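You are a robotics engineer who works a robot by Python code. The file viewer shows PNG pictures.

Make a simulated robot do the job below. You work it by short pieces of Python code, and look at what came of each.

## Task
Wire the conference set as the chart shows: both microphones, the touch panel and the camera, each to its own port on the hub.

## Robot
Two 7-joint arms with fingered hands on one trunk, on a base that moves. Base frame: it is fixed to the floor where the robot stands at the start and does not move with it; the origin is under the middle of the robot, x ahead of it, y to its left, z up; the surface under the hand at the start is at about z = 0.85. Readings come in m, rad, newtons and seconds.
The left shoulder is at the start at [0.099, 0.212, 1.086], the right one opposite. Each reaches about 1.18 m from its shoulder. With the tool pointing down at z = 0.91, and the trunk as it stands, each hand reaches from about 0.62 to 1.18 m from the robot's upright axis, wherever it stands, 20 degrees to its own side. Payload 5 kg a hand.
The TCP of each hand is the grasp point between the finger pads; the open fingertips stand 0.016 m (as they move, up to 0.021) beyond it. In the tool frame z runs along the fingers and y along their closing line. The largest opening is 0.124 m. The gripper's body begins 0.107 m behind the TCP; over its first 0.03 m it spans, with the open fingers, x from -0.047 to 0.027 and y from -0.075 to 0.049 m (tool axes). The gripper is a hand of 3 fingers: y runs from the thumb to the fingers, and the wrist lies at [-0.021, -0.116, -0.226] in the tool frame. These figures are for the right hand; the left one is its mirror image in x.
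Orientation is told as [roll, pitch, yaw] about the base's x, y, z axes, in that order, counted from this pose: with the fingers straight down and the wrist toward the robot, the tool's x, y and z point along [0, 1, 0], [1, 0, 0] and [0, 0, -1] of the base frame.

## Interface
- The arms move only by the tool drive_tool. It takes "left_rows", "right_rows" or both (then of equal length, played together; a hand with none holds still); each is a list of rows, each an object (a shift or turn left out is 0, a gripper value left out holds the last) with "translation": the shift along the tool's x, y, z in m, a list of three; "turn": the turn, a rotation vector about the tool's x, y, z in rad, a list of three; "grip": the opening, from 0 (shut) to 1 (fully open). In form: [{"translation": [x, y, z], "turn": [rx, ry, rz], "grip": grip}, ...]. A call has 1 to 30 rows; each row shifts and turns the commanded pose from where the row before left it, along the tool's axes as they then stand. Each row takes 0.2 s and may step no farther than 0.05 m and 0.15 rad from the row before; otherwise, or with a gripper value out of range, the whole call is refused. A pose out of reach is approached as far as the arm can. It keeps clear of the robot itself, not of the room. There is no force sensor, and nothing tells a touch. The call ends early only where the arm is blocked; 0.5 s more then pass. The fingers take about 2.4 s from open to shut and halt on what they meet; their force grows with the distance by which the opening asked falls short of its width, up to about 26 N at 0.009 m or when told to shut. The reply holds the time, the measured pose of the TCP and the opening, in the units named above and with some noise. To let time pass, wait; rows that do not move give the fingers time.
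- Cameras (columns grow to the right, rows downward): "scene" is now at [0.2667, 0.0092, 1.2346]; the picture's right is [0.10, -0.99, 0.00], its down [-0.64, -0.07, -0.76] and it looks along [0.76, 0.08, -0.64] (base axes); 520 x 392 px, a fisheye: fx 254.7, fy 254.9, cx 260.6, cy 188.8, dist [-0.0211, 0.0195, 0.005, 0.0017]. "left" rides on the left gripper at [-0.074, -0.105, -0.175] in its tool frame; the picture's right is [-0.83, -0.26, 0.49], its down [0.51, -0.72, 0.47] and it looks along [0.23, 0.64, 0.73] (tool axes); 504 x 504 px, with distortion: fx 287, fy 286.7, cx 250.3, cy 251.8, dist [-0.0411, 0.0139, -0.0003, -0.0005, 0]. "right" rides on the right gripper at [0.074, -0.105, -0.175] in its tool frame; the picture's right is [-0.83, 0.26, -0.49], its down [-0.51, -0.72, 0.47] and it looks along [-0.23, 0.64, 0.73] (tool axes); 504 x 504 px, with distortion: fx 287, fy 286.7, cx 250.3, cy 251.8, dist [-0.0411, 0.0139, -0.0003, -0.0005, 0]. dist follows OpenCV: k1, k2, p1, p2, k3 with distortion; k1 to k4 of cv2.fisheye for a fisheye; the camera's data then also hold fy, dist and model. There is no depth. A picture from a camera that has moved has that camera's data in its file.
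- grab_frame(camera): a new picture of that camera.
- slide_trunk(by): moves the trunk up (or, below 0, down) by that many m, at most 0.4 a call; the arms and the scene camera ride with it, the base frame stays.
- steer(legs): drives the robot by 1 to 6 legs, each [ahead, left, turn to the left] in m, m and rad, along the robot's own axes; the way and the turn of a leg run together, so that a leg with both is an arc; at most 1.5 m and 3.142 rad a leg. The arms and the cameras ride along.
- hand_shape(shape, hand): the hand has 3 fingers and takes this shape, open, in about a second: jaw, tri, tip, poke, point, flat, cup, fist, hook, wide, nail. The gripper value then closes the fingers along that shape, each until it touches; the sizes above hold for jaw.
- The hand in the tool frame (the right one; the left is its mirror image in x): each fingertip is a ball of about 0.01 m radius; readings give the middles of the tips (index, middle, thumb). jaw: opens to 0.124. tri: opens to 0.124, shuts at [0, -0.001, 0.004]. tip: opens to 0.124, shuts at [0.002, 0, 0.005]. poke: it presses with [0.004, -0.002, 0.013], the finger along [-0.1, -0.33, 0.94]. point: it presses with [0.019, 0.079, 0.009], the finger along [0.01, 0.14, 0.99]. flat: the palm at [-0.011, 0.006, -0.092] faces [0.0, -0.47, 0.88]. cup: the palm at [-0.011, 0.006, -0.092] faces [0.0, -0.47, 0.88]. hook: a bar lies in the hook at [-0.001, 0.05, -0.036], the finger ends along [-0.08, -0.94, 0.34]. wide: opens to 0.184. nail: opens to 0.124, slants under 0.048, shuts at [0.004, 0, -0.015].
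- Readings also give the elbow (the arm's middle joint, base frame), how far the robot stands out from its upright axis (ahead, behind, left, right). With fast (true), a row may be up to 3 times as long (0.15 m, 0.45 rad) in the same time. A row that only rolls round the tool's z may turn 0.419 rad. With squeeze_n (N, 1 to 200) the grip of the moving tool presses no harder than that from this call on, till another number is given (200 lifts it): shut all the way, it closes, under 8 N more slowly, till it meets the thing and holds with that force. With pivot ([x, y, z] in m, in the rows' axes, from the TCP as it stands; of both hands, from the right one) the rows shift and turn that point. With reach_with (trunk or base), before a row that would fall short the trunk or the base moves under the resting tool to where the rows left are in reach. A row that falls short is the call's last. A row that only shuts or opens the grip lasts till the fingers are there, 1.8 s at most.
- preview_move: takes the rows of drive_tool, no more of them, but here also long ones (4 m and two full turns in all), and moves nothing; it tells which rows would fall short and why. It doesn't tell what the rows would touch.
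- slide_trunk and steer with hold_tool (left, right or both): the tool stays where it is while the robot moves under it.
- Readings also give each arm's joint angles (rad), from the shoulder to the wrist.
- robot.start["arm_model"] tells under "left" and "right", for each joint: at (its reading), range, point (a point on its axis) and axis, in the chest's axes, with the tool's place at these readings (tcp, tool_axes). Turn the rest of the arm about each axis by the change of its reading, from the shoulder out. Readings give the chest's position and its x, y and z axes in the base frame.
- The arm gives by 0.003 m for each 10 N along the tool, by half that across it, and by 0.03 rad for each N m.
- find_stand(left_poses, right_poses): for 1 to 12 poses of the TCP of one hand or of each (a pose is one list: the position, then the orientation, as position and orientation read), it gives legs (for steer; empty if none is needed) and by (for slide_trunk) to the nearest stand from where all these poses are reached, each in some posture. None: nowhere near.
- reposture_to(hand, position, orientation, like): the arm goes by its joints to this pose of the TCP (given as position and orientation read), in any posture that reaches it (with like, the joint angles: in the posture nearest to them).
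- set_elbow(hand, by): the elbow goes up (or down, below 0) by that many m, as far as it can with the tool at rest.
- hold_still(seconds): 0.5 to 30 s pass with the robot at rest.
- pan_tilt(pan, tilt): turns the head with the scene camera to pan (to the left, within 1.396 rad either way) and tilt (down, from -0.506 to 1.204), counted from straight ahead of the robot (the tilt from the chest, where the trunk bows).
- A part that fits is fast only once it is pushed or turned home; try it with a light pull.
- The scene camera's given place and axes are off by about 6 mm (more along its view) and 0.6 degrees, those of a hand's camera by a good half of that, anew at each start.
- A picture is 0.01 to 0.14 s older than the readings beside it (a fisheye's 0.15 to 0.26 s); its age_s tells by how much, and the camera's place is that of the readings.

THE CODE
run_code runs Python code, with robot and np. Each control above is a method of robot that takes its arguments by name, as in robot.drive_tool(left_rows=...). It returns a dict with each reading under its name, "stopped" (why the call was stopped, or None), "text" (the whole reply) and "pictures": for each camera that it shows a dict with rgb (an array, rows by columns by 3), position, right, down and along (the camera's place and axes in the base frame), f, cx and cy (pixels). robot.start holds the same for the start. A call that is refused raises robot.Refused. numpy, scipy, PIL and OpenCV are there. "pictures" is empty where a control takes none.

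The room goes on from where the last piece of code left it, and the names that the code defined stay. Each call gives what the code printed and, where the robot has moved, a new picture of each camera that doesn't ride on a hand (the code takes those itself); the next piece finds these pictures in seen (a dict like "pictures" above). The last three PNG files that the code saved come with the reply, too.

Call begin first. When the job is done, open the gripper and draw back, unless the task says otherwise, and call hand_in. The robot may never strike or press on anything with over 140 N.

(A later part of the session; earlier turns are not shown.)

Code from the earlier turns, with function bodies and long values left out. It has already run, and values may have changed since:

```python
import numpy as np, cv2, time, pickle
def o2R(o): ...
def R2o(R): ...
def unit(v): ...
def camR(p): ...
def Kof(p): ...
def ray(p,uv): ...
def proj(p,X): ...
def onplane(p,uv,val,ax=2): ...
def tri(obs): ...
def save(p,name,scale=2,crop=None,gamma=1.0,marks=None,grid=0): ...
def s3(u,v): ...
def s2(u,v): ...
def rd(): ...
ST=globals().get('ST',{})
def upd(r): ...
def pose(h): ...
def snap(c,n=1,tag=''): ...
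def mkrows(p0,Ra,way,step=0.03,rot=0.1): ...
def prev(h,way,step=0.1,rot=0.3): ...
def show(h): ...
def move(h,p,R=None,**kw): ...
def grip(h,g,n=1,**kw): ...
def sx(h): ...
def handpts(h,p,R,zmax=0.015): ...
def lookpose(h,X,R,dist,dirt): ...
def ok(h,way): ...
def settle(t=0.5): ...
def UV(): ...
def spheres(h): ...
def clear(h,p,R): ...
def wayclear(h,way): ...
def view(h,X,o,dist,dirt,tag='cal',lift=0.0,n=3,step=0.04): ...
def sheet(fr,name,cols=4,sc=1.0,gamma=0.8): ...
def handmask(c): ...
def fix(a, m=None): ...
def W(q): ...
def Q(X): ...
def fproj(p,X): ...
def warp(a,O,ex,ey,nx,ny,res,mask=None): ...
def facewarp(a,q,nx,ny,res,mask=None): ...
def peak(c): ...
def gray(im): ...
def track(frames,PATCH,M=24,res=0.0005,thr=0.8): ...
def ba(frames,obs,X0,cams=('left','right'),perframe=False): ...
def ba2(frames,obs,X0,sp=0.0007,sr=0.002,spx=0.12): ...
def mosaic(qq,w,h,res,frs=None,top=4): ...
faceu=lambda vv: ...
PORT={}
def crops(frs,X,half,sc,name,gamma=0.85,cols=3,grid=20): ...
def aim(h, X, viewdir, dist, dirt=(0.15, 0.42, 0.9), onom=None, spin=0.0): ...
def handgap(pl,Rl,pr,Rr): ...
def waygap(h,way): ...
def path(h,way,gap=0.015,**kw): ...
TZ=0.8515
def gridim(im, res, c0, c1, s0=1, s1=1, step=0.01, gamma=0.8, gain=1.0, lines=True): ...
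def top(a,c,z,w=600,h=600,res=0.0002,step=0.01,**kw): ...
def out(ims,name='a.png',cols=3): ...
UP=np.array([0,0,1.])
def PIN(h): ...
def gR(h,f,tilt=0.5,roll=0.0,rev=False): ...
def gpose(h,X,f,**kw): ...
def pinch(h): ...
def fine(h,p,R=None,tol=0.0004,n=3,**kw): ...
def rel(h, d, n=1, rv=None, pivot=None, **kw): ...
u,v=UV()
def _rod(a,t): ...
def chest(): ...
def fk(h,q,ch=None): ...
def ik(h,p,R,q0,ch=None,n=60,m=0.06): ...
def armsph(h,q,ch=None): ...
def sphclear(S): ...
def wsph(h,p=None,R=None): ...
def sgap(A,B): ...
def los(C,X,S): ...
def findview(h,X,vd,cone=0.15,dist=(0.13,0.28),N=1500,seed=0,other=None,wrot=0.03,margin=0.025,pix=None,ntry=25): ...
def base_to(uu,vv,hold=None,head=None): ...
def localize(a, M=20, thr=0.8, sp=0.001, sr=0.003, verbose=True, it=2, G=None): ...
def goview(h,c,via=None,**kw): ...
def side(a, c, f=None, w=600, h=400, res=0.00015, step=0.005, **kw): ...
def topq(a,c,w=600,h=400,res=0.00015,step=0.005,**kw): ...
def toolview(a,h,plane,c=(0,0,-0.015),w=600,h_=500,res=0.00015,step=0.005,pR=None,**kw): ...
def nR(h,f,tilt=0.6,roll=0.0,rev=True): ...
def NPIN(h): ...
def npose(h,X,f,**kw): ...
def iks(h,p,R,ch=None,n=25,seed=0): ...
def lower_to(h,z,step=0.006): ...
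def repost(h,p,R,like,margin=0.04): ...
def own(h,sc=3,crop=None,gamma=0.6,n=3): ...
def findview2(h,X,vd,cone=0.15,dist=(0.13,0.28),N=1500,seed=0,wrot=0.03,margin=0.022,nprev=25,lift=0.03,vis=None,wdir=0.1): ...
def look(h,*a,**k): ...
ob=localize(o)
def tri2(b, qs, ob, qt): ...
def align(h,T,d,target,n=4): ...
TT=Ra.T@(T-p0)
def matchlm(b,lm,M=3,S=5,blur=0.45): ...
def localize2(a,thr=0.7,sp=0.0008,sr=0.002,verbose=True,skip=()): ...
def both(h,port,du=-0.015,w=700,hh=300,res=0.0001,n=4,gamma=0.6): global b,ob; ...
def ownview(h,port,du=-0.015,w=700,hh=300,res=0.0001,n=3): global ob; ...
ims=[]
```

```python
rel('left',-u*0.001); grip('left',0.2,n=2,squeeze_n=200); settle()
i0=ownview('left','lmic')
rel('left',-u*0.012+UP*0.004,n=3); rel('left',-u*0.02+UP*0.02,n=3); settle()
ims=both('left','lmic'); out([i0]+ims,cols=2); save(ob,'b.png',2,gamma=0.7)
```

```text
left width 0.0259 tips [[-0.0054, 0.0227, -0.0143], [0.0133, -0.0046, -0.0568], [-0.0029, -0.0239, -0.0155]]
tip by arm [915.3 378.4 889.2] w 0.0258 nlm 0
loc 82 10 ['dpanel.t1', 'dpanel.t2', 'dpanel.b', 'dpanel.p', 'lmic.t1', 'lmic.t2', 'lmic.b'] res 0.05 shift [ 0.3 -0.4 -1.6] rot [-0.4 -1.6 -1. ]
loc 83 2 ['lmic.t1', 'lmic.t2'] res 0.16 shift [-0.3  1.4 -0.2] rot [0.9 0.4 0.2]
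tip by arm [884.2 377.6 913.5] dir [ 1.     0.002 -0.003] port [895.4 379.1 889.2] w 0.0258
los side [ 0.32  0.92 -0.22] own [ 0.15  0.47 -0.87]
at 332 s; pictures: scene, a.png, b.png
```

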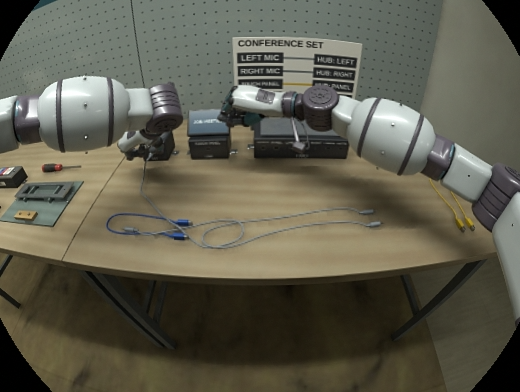

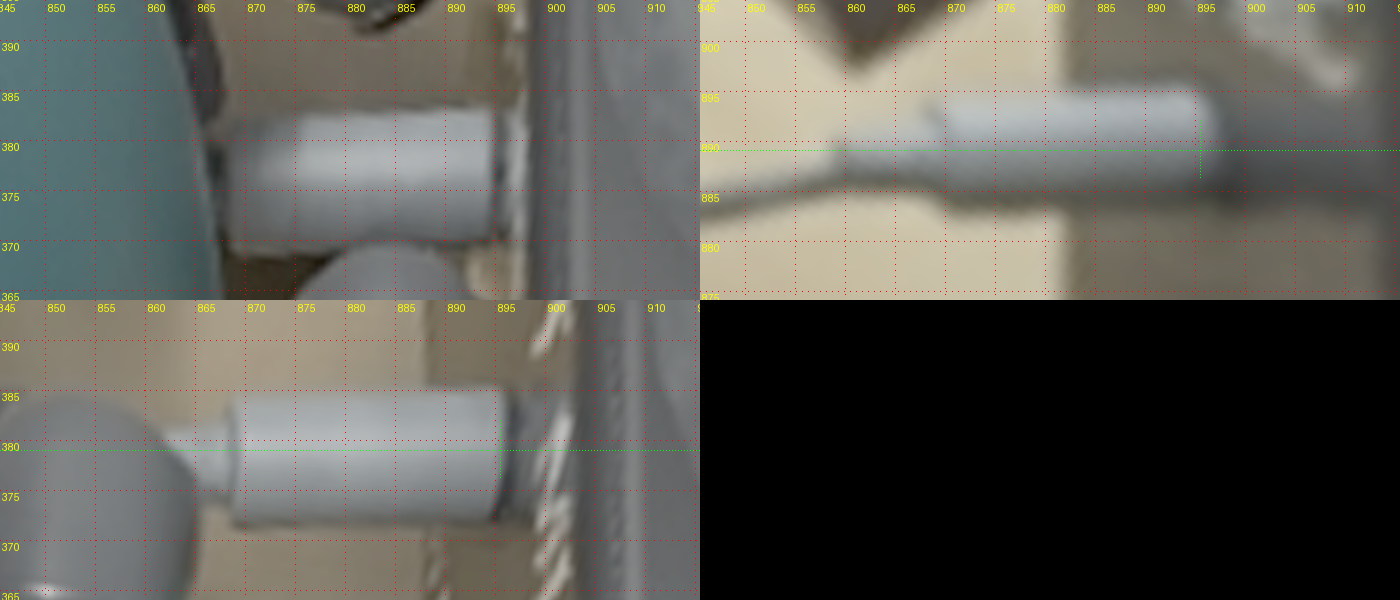

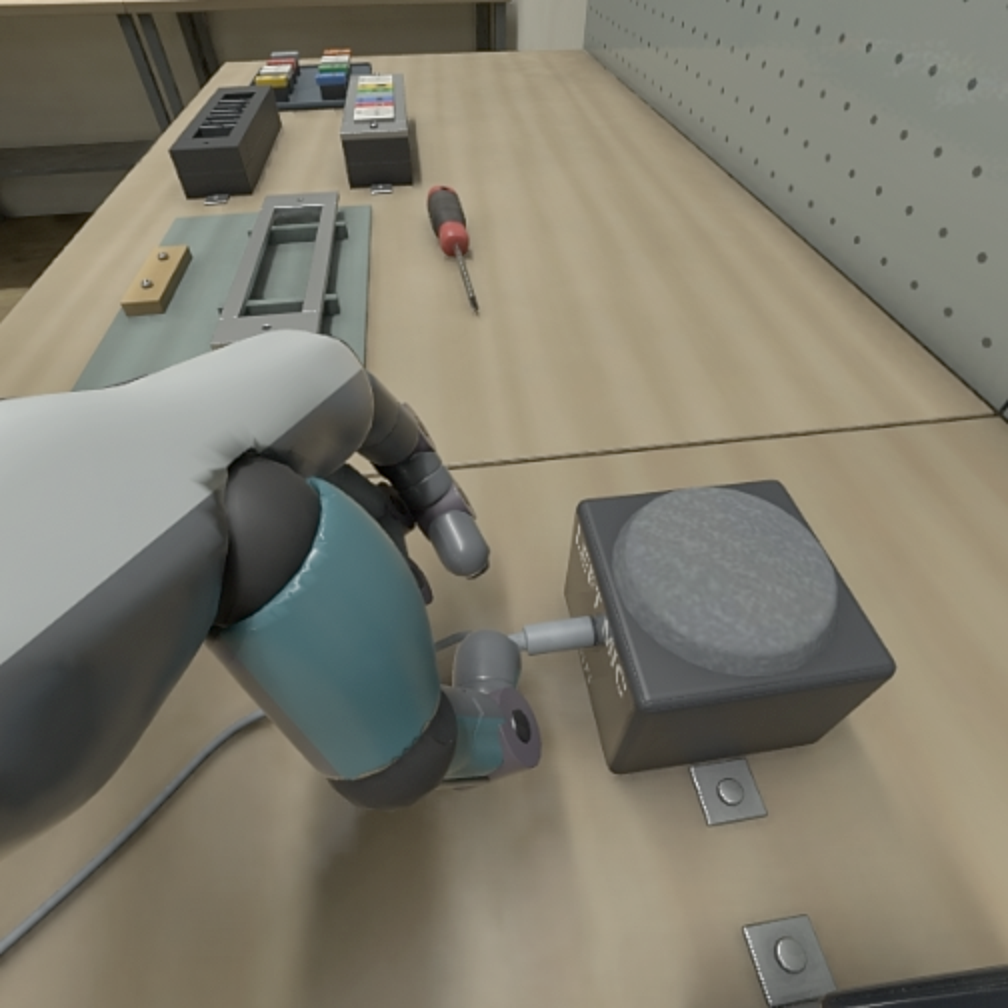

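```python
p,R=pose('left'); c=np.mean(pinch('left'),0); print(Q(c))
tgt=W([0.8595,0.3785,0.8895])
move('left',p+(tgt-c)+UP*0.008,R,step=0.01,margin=0.0); settle(); c=np.mean(pinch('left'),0); rel('left',tgt-c,n=3); settle(); print(Q(np.array(pinch('left'))))
ims=[ownview('left','lmic',du=-0.025)]
grip('left',0.0,n=2,squeeze_n=14); settle(); print(Q(np.array(pinch('left'))))
ims.append(ownview('left','lmic',du=-0.025))
for k in range(2):
    rel('left',u*0.003,n=2); settle(); print(Q(np.array(pinch('left')))); ims.append(ownview('left','lmic',du=-0.025))
out(ims,cols=2)
```

```text
[0.8514 0.3773 0.9193]
left at [0.816  0.4733 0.8809] err mm [-0.5  1.3 -1.7] rot [0.002 0.    0.   ] w 0.0258 clear 0.008 ('lmic', 2)
[[0.8578 0.4027 0.89  ]
 [0.8612 0.3562 0.89  ]]
tip by arm [892.2 379.7 884.2] w 0.0258 nlm 2
left width 0.0 tips [[-0.0061, 0.0068, -0.0137], [0.0117, -0.0025, -0.0709], [-0.0015, -0.0134, -0.0154]]
[[0.8606 0.3873 0.8903]
 [0.8585 0.3667 0.8895]]
tip by arm [892.1 379.8 884.5] w 0.0 nlm 2
[[0.8622 0.387  0.8917]
 [0.8597 0.366  0.8929]]
tip by arm [893.6 379.6 886. ] w 0.0 nlm 2
[[0.8631 0.3867 0.8914]
 [0.8597 0.3656 0.8902]]
tip by arm [894.6 379.4 884.6] w 0.0 nlm 2
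at 341 s; pictures: scene, a.png
```

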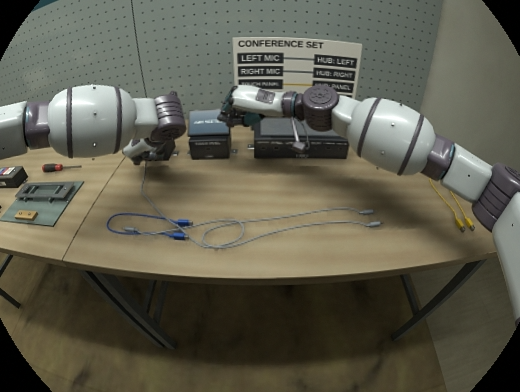

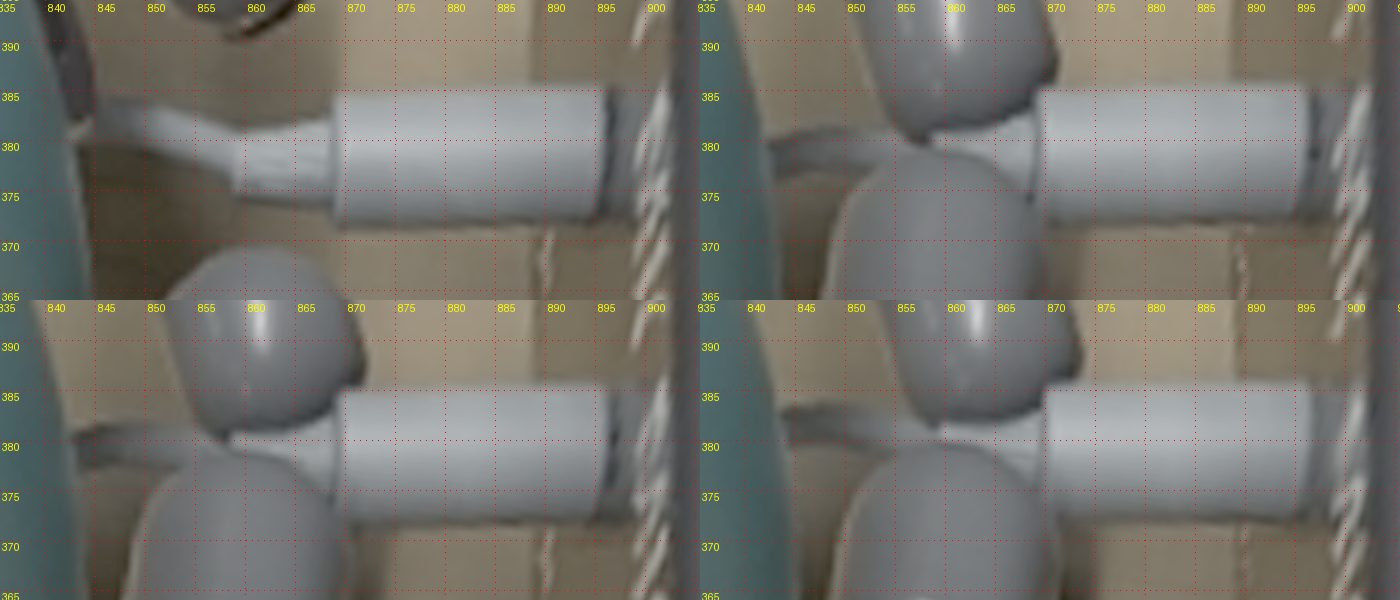

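```python
rel('left',u*0.0015,n=1); settle(); print(Q(np.array(pinch('left')))); ims=[ownview('left','lmic',du=-0.025)]
rel('left',-u*0.006,n=3); settle(); print(Q(np.array(pinch('left')))); ims.append(ownview('left','lmic',du=-0.025))
grip('left',0.15,n=2,squeeze_n=200); settle(); ims.append(ownview('left','lmic',du=-0.025))
c=np.mean(pinch('left'),0); rel('left',W([0.877,0.3785,0.8895])-c,n=4); settle()
grip('left',0.0,n=2,squeeze_n=2); settle(); ims.append(ownview('left','lmic',du=-0.025))
rel('left',-u*0.003,n=3); settle(); ims.append(ownview('left','lmic',du=-0.025))
grip('left',0.2,n=2,squeeze_n=200); c=np.mean(pinch('left'),0); rel('left',W([0.855,0.3785,0.895])-c,n=4); settle(); ims.append(ownview('left','lmic',du=-0.025))
out(ims,cols=2)
```

```text
[[0.8634 0.387  0.8914]
 [0.86   0.3658 0.8902]]
tip by arm [894.9 379.6 884.6] w 0.0 nlm 2
[[0.863  0.3859 0.8916]
 [0.8596 0.3648 0.8905]]
tip by arm [894.5 378.6 884.7] w 0.0 nlm 2
left width 0.0186 tips [[-0.0051, 0.0194, -0.0139], [0.0122, -0.0034, -0.058], [-0.0023, -0.0197, -0.016]]
tip by arm [894.5 378.7 884.9] w 0.0191 nlm 2
left width 0.0077 tips [[-0.0062, 0.0135, -0.0134], [0.0125, -0.0036, -0.0605], [-0.003, -0.0166, -0.016]]
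tip by arm [909.6 377.8 884.6] w 0.0076 nlm 0
tip by arm [909.2 376.8 884.2] w 0.0072 nlm 0
left width 0.0254 tips [[-0.0053, 0.0228, -0.0147], [0.012, -0.0044, -0.057], [-0.0021, -0.0235, -0.0155]]
tip by arm [887.1 379.  890.2] w 0.0255 nlm 2
at 353 s; pictures: scene, a.png
```

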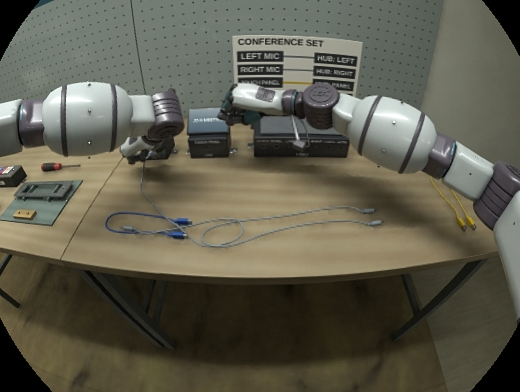

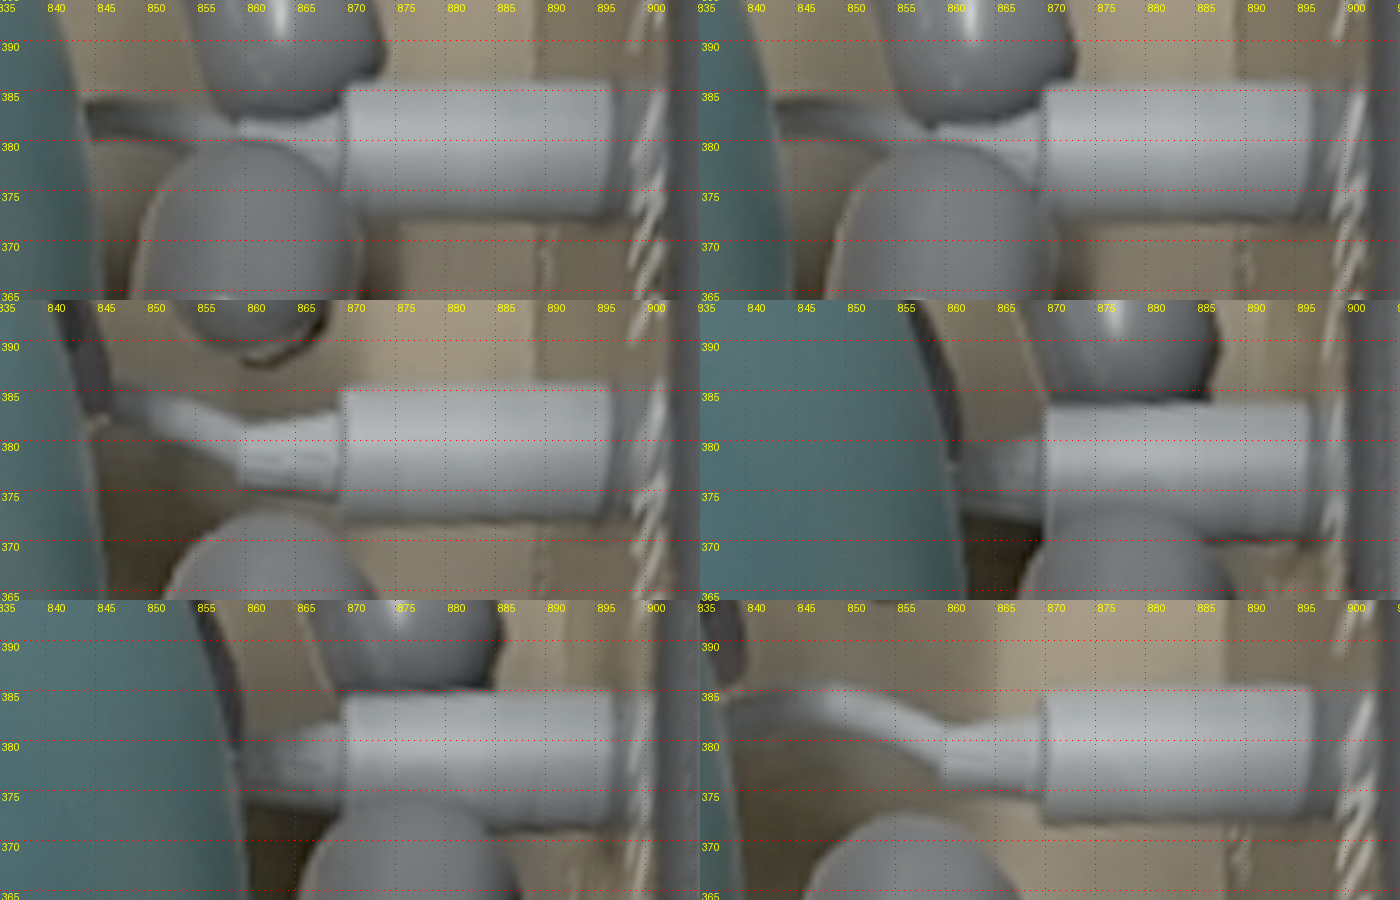

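```python
rel('left',-u*0.01+UP*0.03,n=3)
p,R=pose('right'); path('right',[(p+W([-0.08,-0.12,0.06]),R),(W([0.68,-0.30,1.08]),o2R([0.3,-0.3,0.4]))]); show('right')
p,R=pose('left'); path('left',[(p+W([-0.06,0.0,0.08]),R),(W([0.66,0.42,1.0]),o2R([-0.45,0.1,0.11]))]); settle(); show('left')
a=snap('left',3); save(a,'b.png',2,gamma=0.8)
def tmap(a,c,w,h,res=0.0005,z=None,step=0.05):
    im=warp(fix(a),W([c[0],c[1],z or TZ+0.003]),-v,-u,w,h,res); return gridim(im,res,c[1],c[0],-1,-1,step)
out([tmap(a,(0.66,0.2),1200,700)])
```

```text
right at [ 0.7083 -0.2235  1.0801] err mm [-0.5  0.   0.1] rot [ 0.003 -0.003 -0.002] w 0.0 clear 0.040 ('panel', 2)
right p [ 0.7083 -0.2235  1.0801] o [0.302, -0.304, 0.397] w 0.0 q [0.56, 1.894, 0.164, 2.072, 1.984, -0.517, 0.25] elb [0.2072, -0.6051, 1.2617] t 358.4
left at [0.6093 0.4894 0.9996] err mm [-0.6 -0.5 -0.4] rot [ 0.007 -0.004  0.002] w 0.0254 clear 0.030 ('lmic', 2)
left p [0.6093 0.4895 0.9996] o [-0.443, 0.095, 0.114] w 0.0254 q [-0.274, 1.667, 1.068, 2.005, 1.738, -1.025, 0.689] elb [0.0878, 0.7368, 1.1396] t 363.8
at 364 s; pictures: scene, b.png, a.png
```

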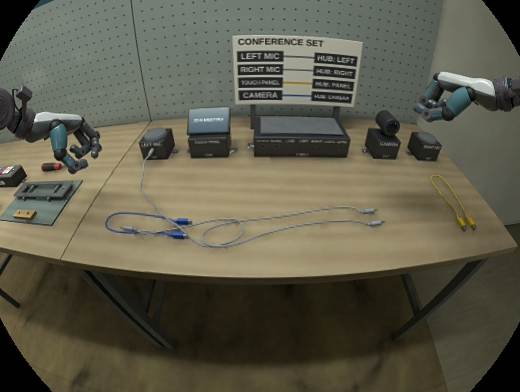

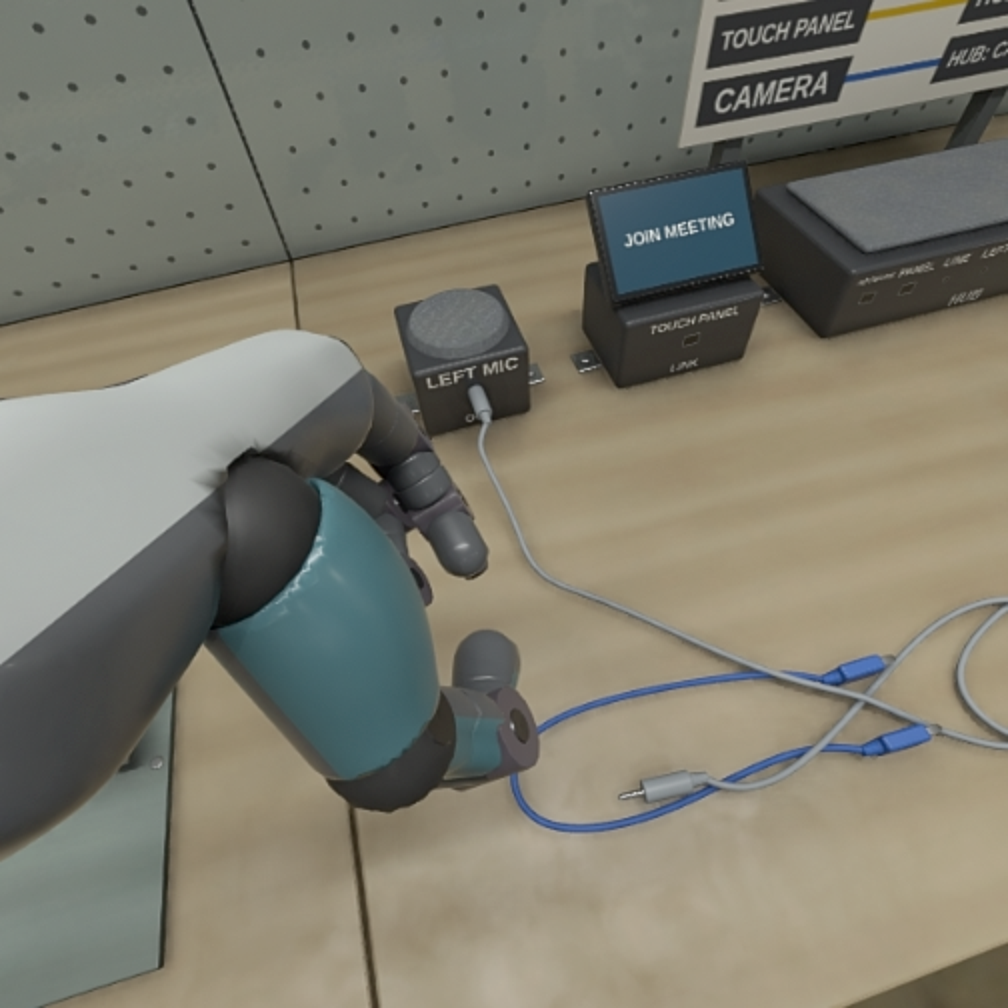

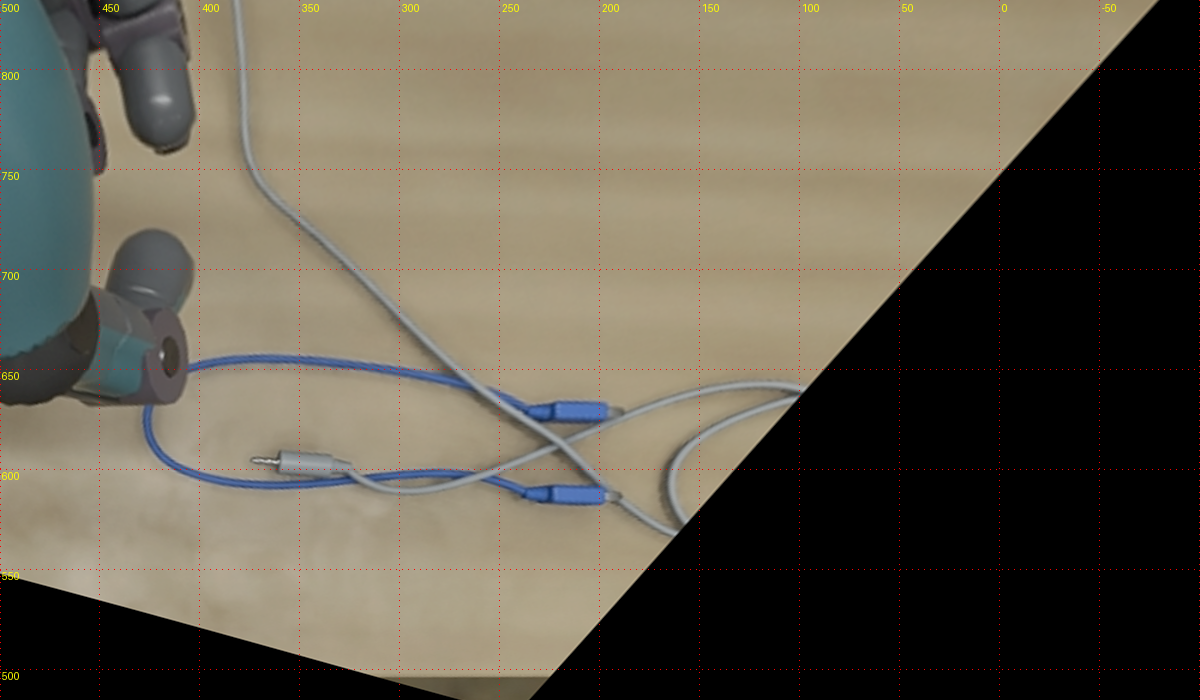

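```python
base_to(-0.10,-0.10); show('left')
f=W([0.0,-1,0]); Xb=W([0.587,0.213,TZ+0.013])
pg,Rg=npose('left',Xb,f,tilt=0.0)
grip('left',0.17,n=2)
path('left',[(pg+[0,0.06,0.07],Rg)]); settle(); show('left')
a=snap('left',3); out([tmap(a,(0.6,0.21),600,500,res=0.0002,z=TZ+0.016,step=0.01),tmap(a,(0.6,0.21),600,500,res=0.0002,z=TZ+0.002,step=0.01)])
```

```text
base [-0.1001 -0.1025  0.    ] 0.111
left p [0.5236 0.3382 0.9997] o [-0.443, 0.097, 0.114] w 0.0254 q [-0.274, 1.667, 1.068, 2.005, 1.737, -1.025, 0.689] elb [-0.0002, 0.5864, 1.1415] t 366.4
left width 0.0209 tips [[-0.005, 0.0198, -0.0154], [0.0139, -0.0038, -0.0571], [-0.0025, -0.0205, -0.017]]
left at [0.56   0.3391 0.9199] err mm [-0.6 -1.1  0.9] rot [ 0.    -0.001  0.002] w 0.0204 clear 0.072 ('table', 0)
left p [0.5602 0.3391 0.9201] o [0.0, -0.002, 0.112] w 0.0204 q [-0.328, 1.827, 0.948, 2.098, 1.21, -1.03, 0.887] elb [0.0641, 0.5779, 1.1773] t 369.4
at 369 s; pictures: scene, a.png
```

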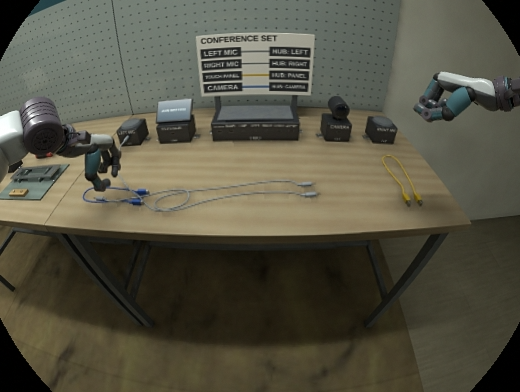

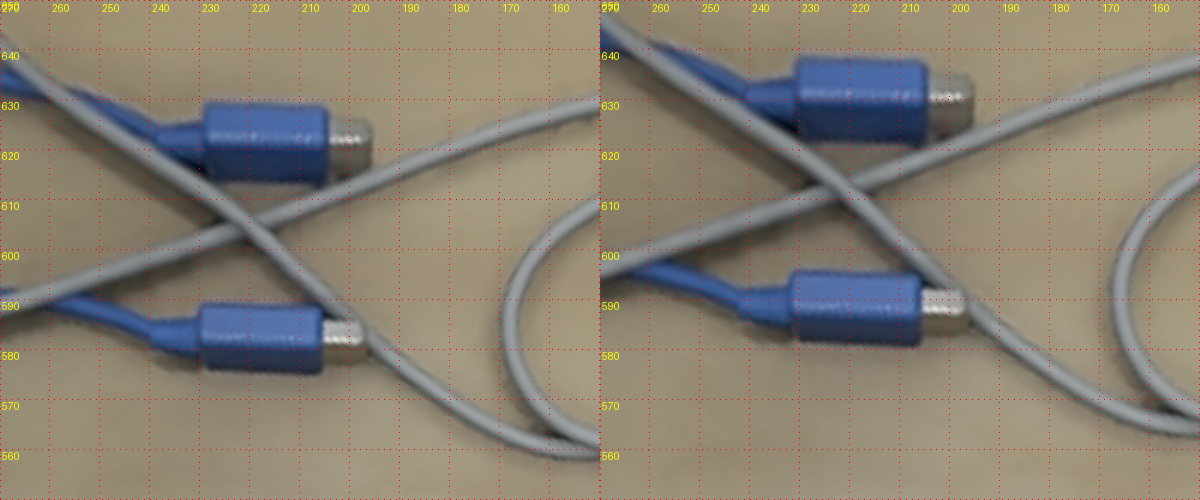

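```python
upd(robot.hand_shape(shape='tip',hand='left')); grip('left',0.125,n=2); settle()
f=W([0.0,-1,0]); Xb=W([0.5845,0.2195,TZ+0.0122])
pg,Rg=gpose('left',Xb,f,tilt=0.0,rev=True)
fine('left',pg+[0,0,0.022],Rg,n=2); print(Q(np.array(pinch('left'))))
i0,a=own('left')
lower_to('left',TZ+0.0122); print(Q(np.array(pinch('left'))))
i1,a=own('left')
grip('left',0.0,n=2,squeeze_n=7); settle(); print(Q(np.array(pinch('left'))),ST['left_grip_width'])
rel('left',[0,0,0.025],n=5); settle(); print(ST['left_grip_width'])
i2,a=own('left'); out([i0,i1,i2])
```

```text
left width 0.0165 tips [[-0.0022, 0.017, 0.005], [0.0139, -0.0038, -0.0571], [0.0, -0.0168, 0.0025]]
left fine err [ 0.9 -0.2 -0.1] [-0.003  0.003 -0.004]
[[0.6027 0.2201 0.8858]
 [0.5674 0.2198 0.8854]]
pinch (array([0.5745, 0.2858, 0.8638]), array([0.5395, 0.2816, 0.8634]))
[[0.6024 0.221  0.8638]
 [0.5671 0.2207 0.8634]]
left width 0.0054 tips [[-0.0032, 0.0132, 0.0044], [0.0123, -0.0052, -0.066], [0.0002, -0.0128, 0.0025]]
[[0.5987 0.2196 0.8643]
 [0.5725 0.2209 0.8646]] 0.0054
0.0054
at 384 s; pictures: scene, a.png
```

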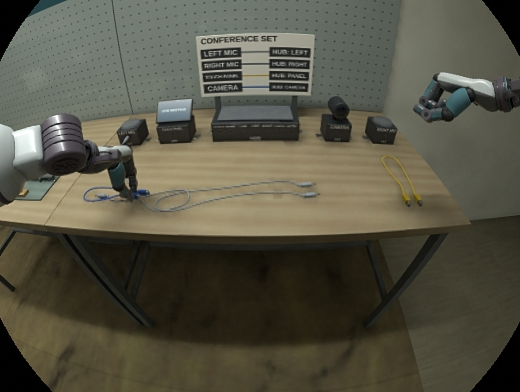

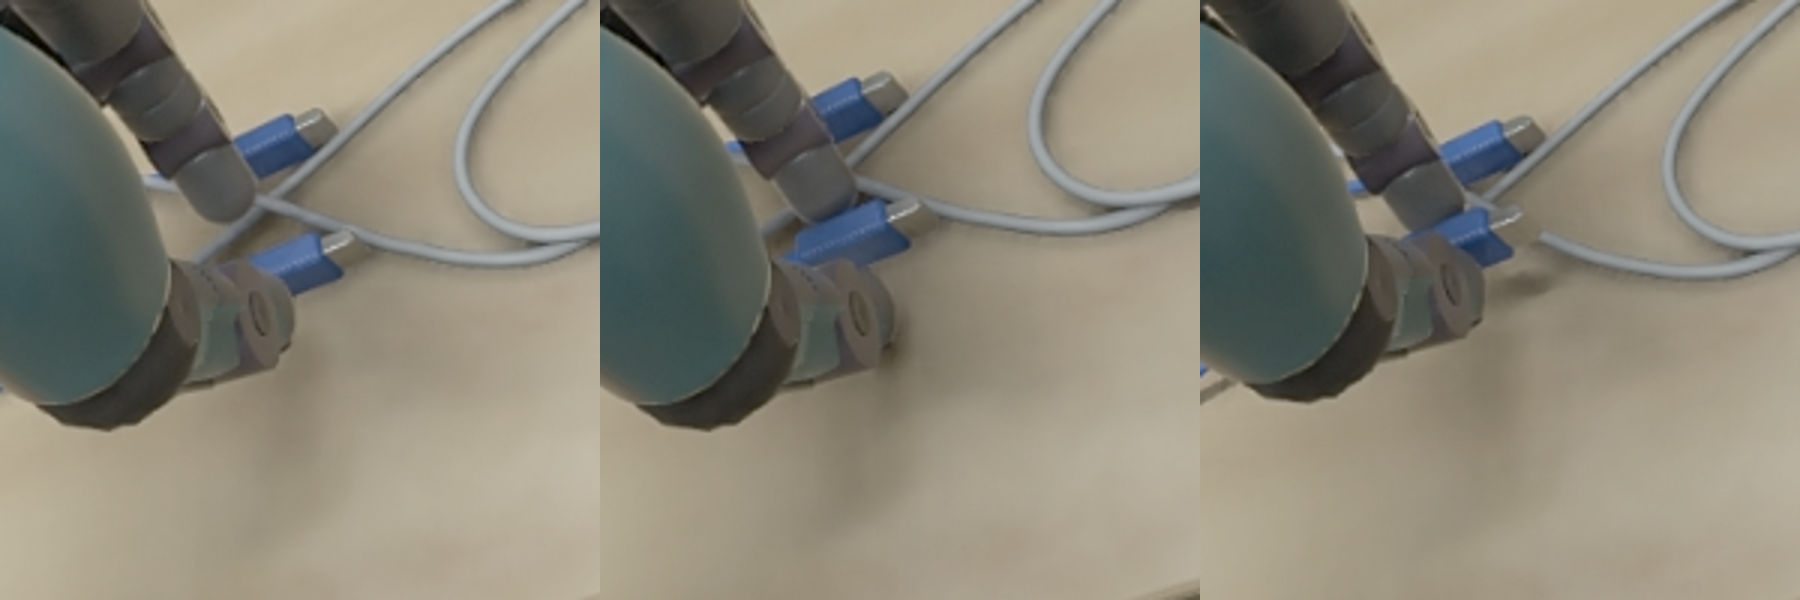

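```python
p0,Ra=pose('left')
path('left',[(p0+W([-0.06,0.02,0.0]),Ra),(p0+W([-0.06,0.08,0.08]),Ra),(p0+W([-0.02,0.13,0.2]),Ra)],step=0.012); settle(); show('left')
upd(robot.pan_tilt(pan=0.45,tilt=0.6)); settle()
a=snap('scene',2); save(a,'a.png',4,crop=(110,90,410,320)); i0,a=own('left',sc=2,crop=(0,100,504,504)); out([i0],'b.png')
```

```text
left at [0.5218 0.41   1.0933] err mm [-0.6 -0.1 -0.7] rot [ 0.004 -0.002  0.004] w 0.0054 clear 0.028 ('table', 0)
left p [0.5219 0.4103 1.0934] o [-0.002, -0.062, 0.197] w 0.0054 q [-0.031, 1.726, 1.051, 2.028, 1.415, -1.314, 0.7] elb [0.0091, 0.583, 1.1756] t 389.9
at 392 s; pictures: scene, a.png, b.png
```

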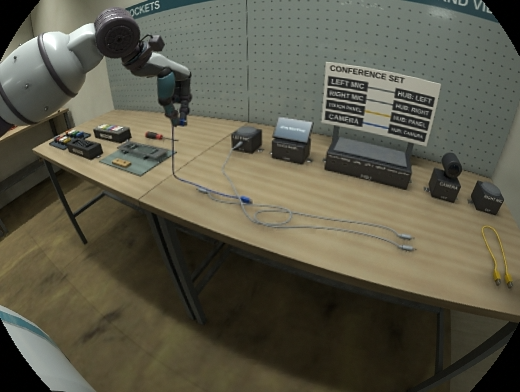

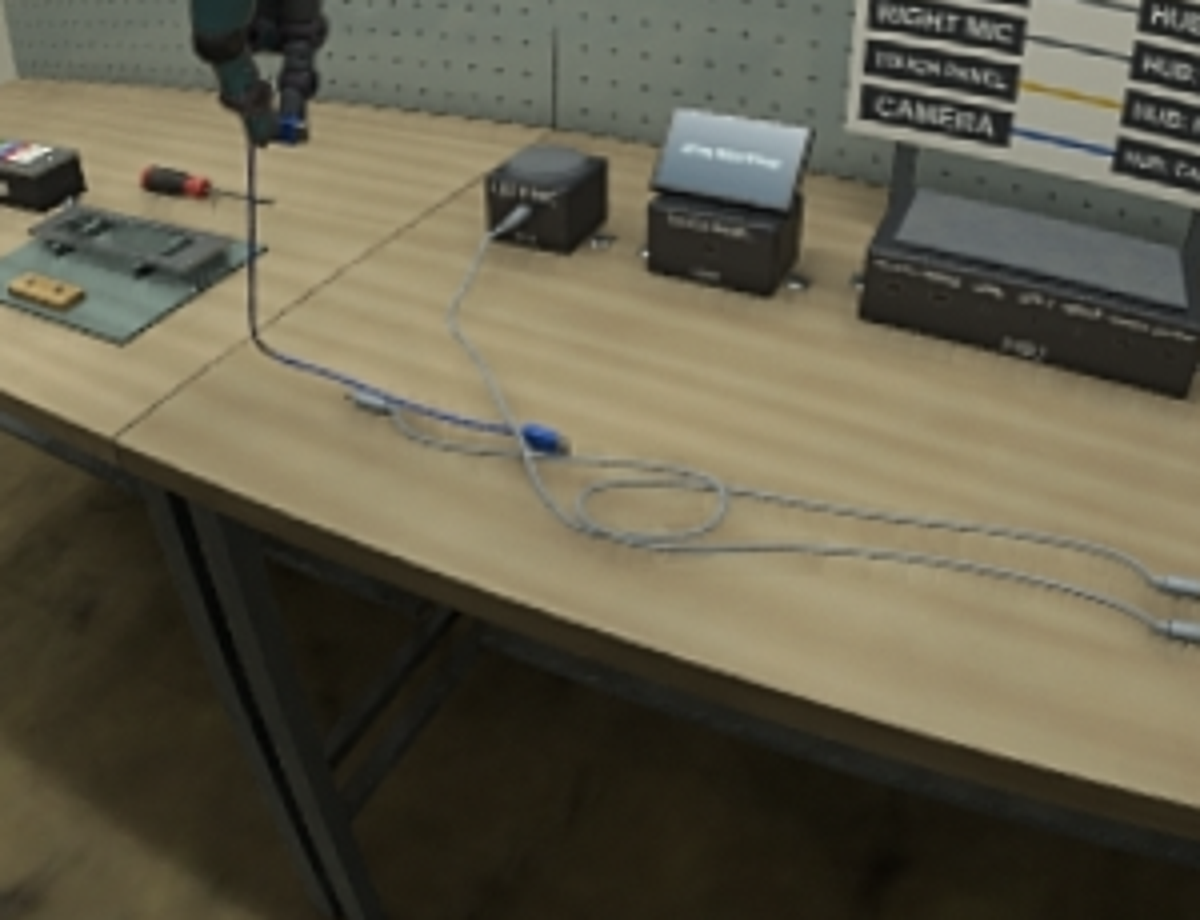

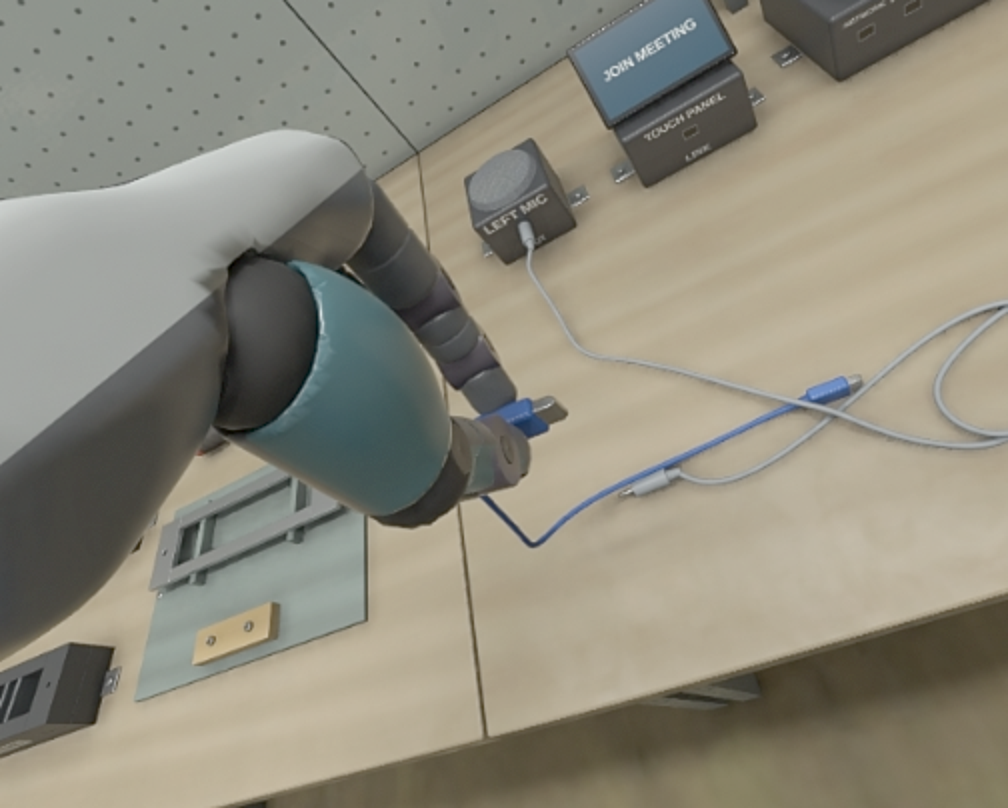

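```python
p0,Ra=pose('left')
path('left',[(W([0.62,0.34,1.22]),Ra),(W([0.63,0.33,1.30]),Ra)],step=0.012); settle(); show('left')
i0,a=own('left',sc=1.6,crop=(0,0,504,504)); s0=np.array(save(snap('scene',2),None,3,crop=(130,40,400,309)))
path('left',[(W([0.63,0.33,1.39]),Ra)],step=0.01); settle(1.0); show('left')
i1,a=own('left',sc=1.6,crop=(0,0,504,504)); s1=np.array(save(snap('scene',2),None,3,crop=(130,40,400,309)))
out([s0,s1]); out([i0,i1],'b.png')
```

```text
left at [0.5896 0.3967 1.3016] err mm [-0.4 -0.5  1.6] rot [0. 0. 0.] w 0.0053 clear 0.237 ('table', 0)
left p [0.5895 0.3965 1.302 ] o [-0.002, -0.062, 0.197] w 0.0053 q [0.035, 2.073, 1.161, 1.595, 1.655, -1.433, 0.564] elb [0.0925, 0.5262, 1.3113] t 396.7
left at [0.592  0.3975 1.3893] err mm [ 2.   0.3 -0.7] rot [0. 0. 0.] w 0.0053 clear 0.369 ('chart', 8)
left p [0.5921 0.3978 1.3888] o [-0.002, -0.062, 0.197] w 0.0053 q [0.084, 2.194, 1.176, 1.393, 1.73, -1.508, 0.469] elb [0.1056, 0.4905, 1.3609] t 401.6
at 403 s; pictures: scene, a.png, b.png
```

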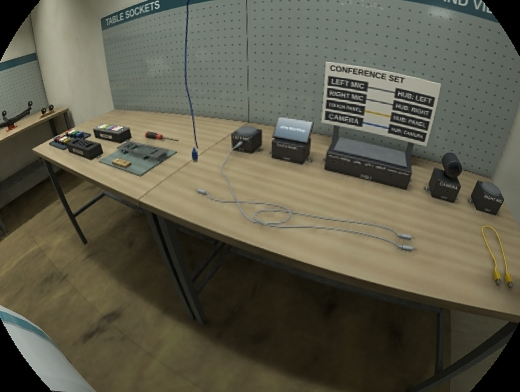

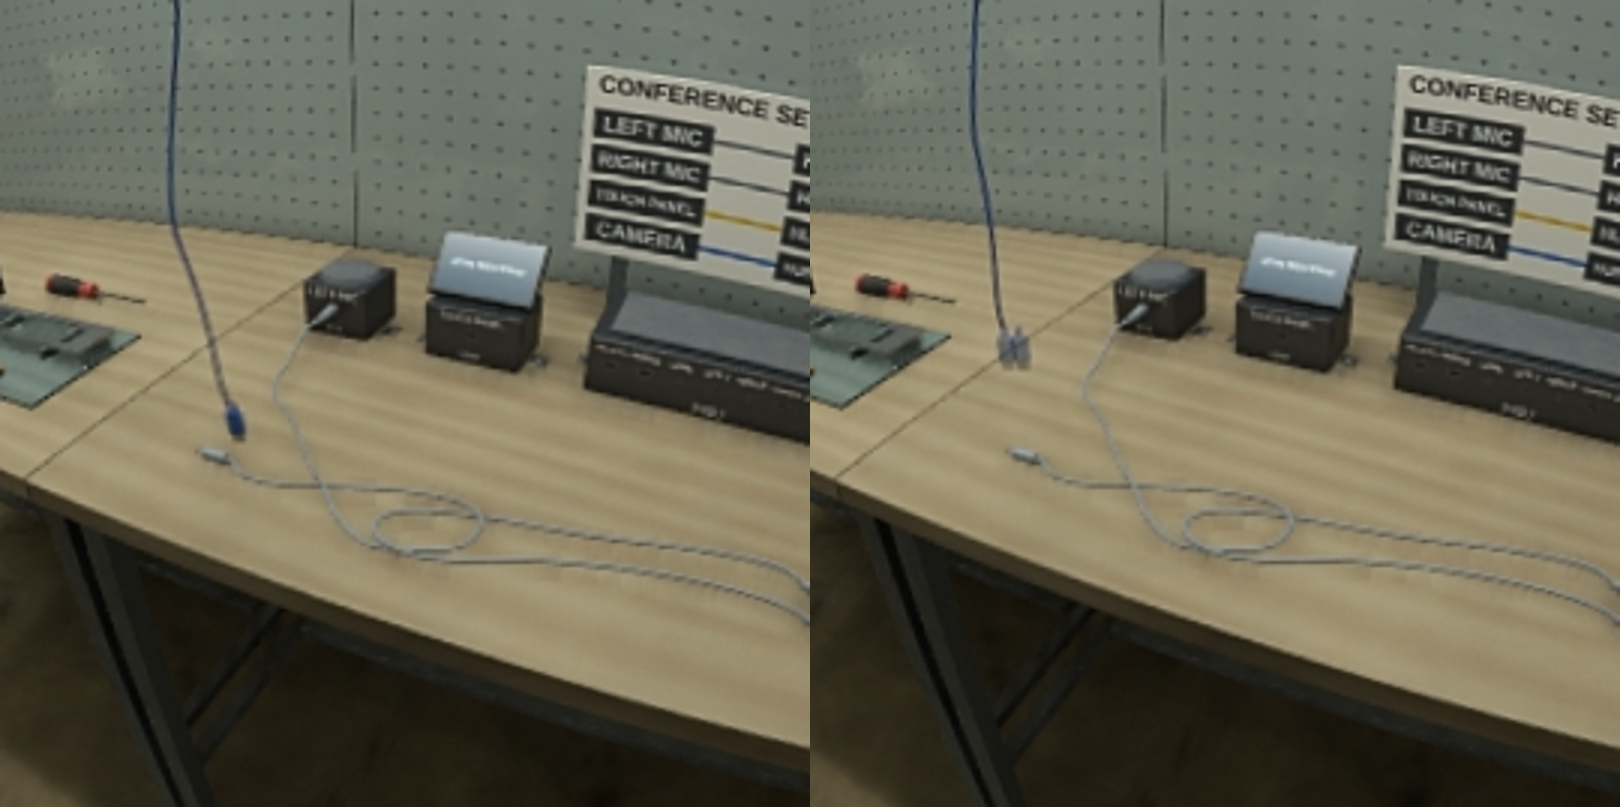

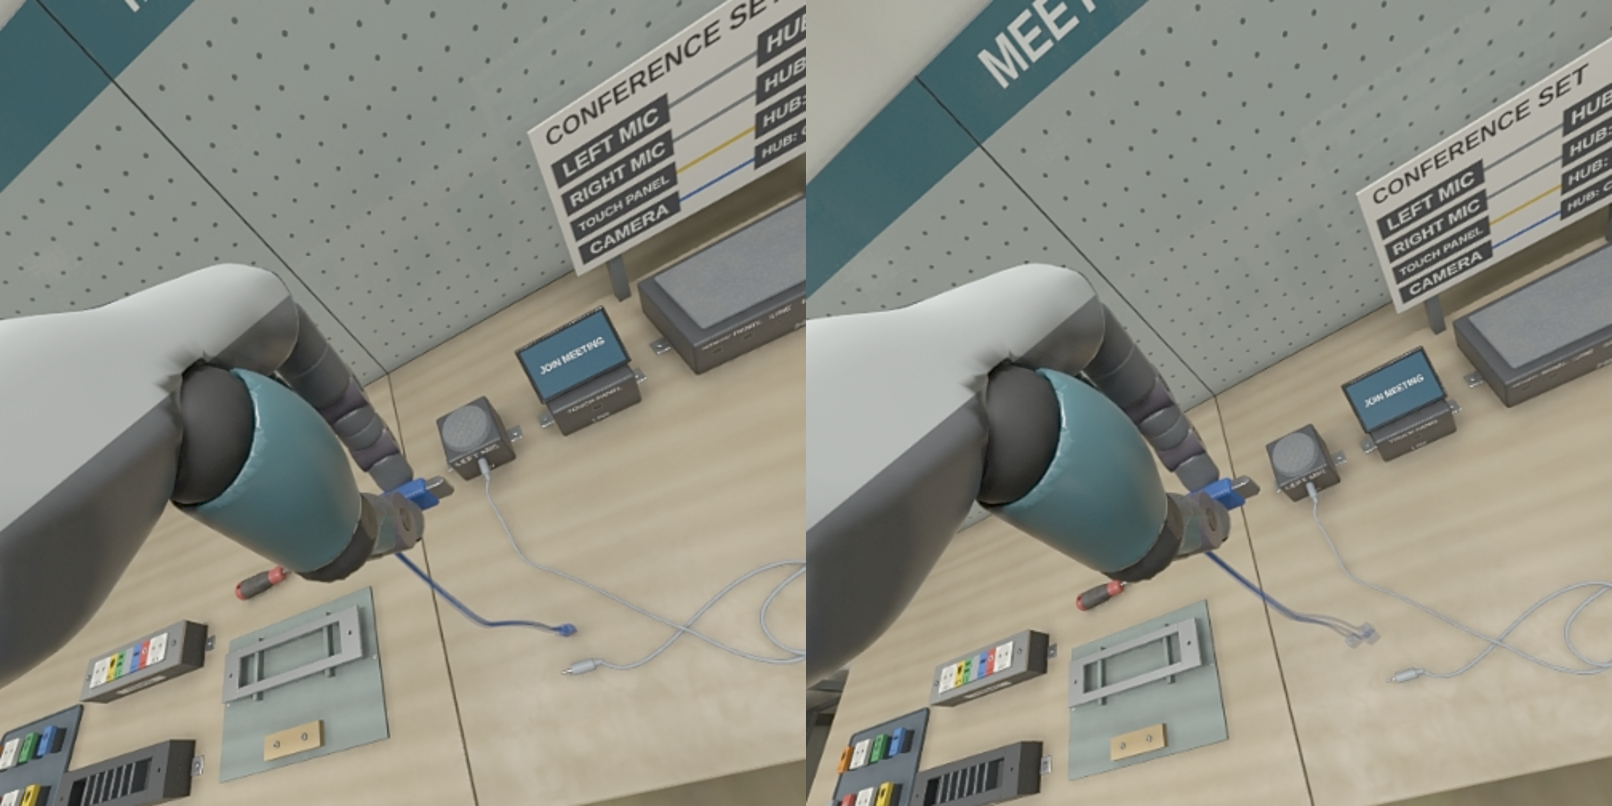

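```python
upd(robot.pan_tilt(pan=-1.39,tilt=0.55)); settle(); a=snap('scene'); save(a,'a.png',2,gamma=0.7)
print(Q(onplane(a,(a['cx'],a['cy']),0.0)))
```

```text
[ 0.4657 -2.2313  0.    ]
at 407 s; pictures: scene, a.png
```

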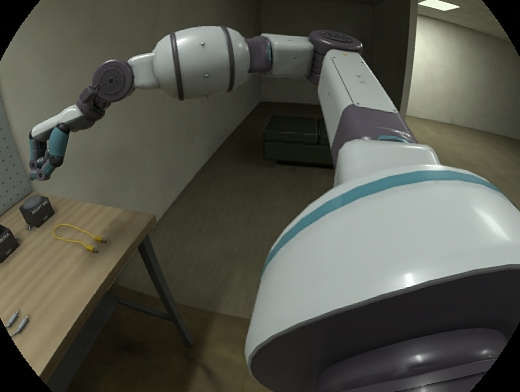

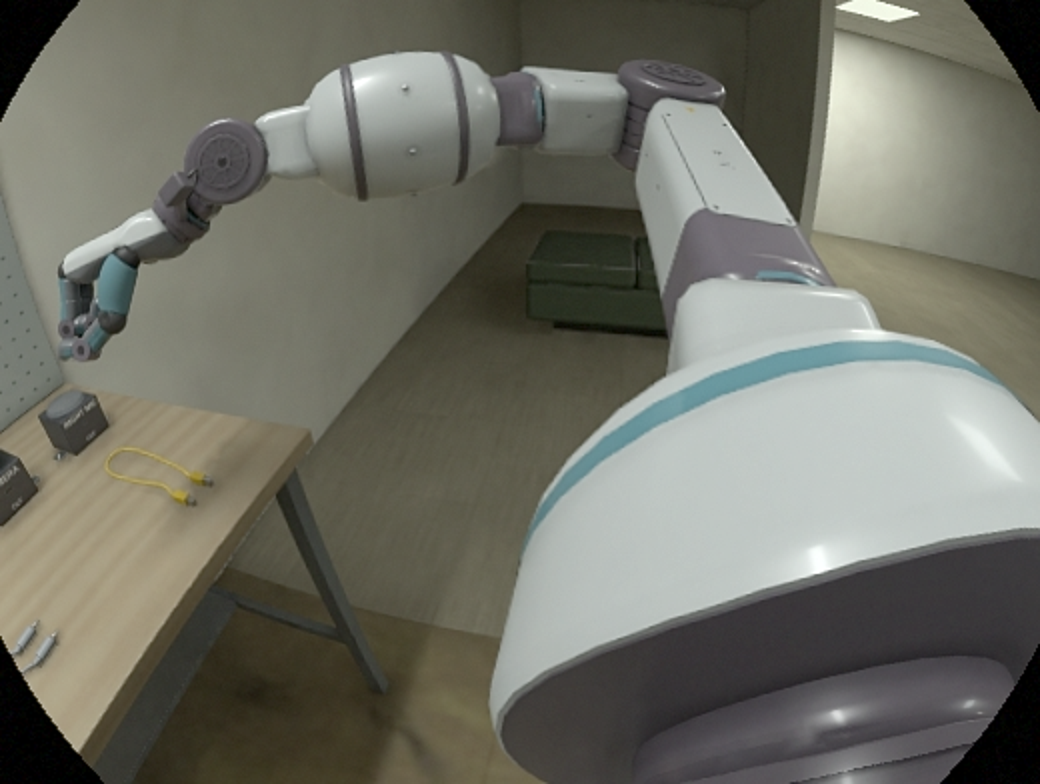

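```python
upd(robot.pan_tilt(pan=0.3,tilt=0.6))
base_to(-0.03,-0.64); show('left')
p0,Ra=pose('left'); move('left',W([0.78,-0.385,1.37]),step=0.015); settle(3.0); show('left')
s0=np.array(save(snap('scene',1),None,3,crop=(130,40,400,309))); i0,a=own('left',sc=1.6,crop=(0,0,504,504),n=1); out([s0[:806,:806],i0])
```

```text
base [-0.03   -0.6405  0.    ] 0.108
left p [ 0.7219 -0.1317  1.389 ] o [-0.001, -0.061, 0.197] w 0.0053 q [0.084, 2.194, 1.176, 1.393, 1.73, -1.508, 0.469] elb [0.2369, -0.0345, 1.36] t 414.9
left at [ 0.8166 -0.2957  1.3702] err mm [-1.   1.3  0.2] rot [ 0.    -0.001 -0.   ] w 0.0064 clear 0.233 ('chart', 3)
left p [ 0.8165 -0.2957  1.3703] o [-0.003, -0.061, 0.195] w 0.0064 q [-0.023, 2.456, 1.175, 1.358, 1.752, -1.398, 0.689] elb [0.3245, -0.1183, 1.4067] t 421.5
at 422 s; pictures: scene, a.png
```

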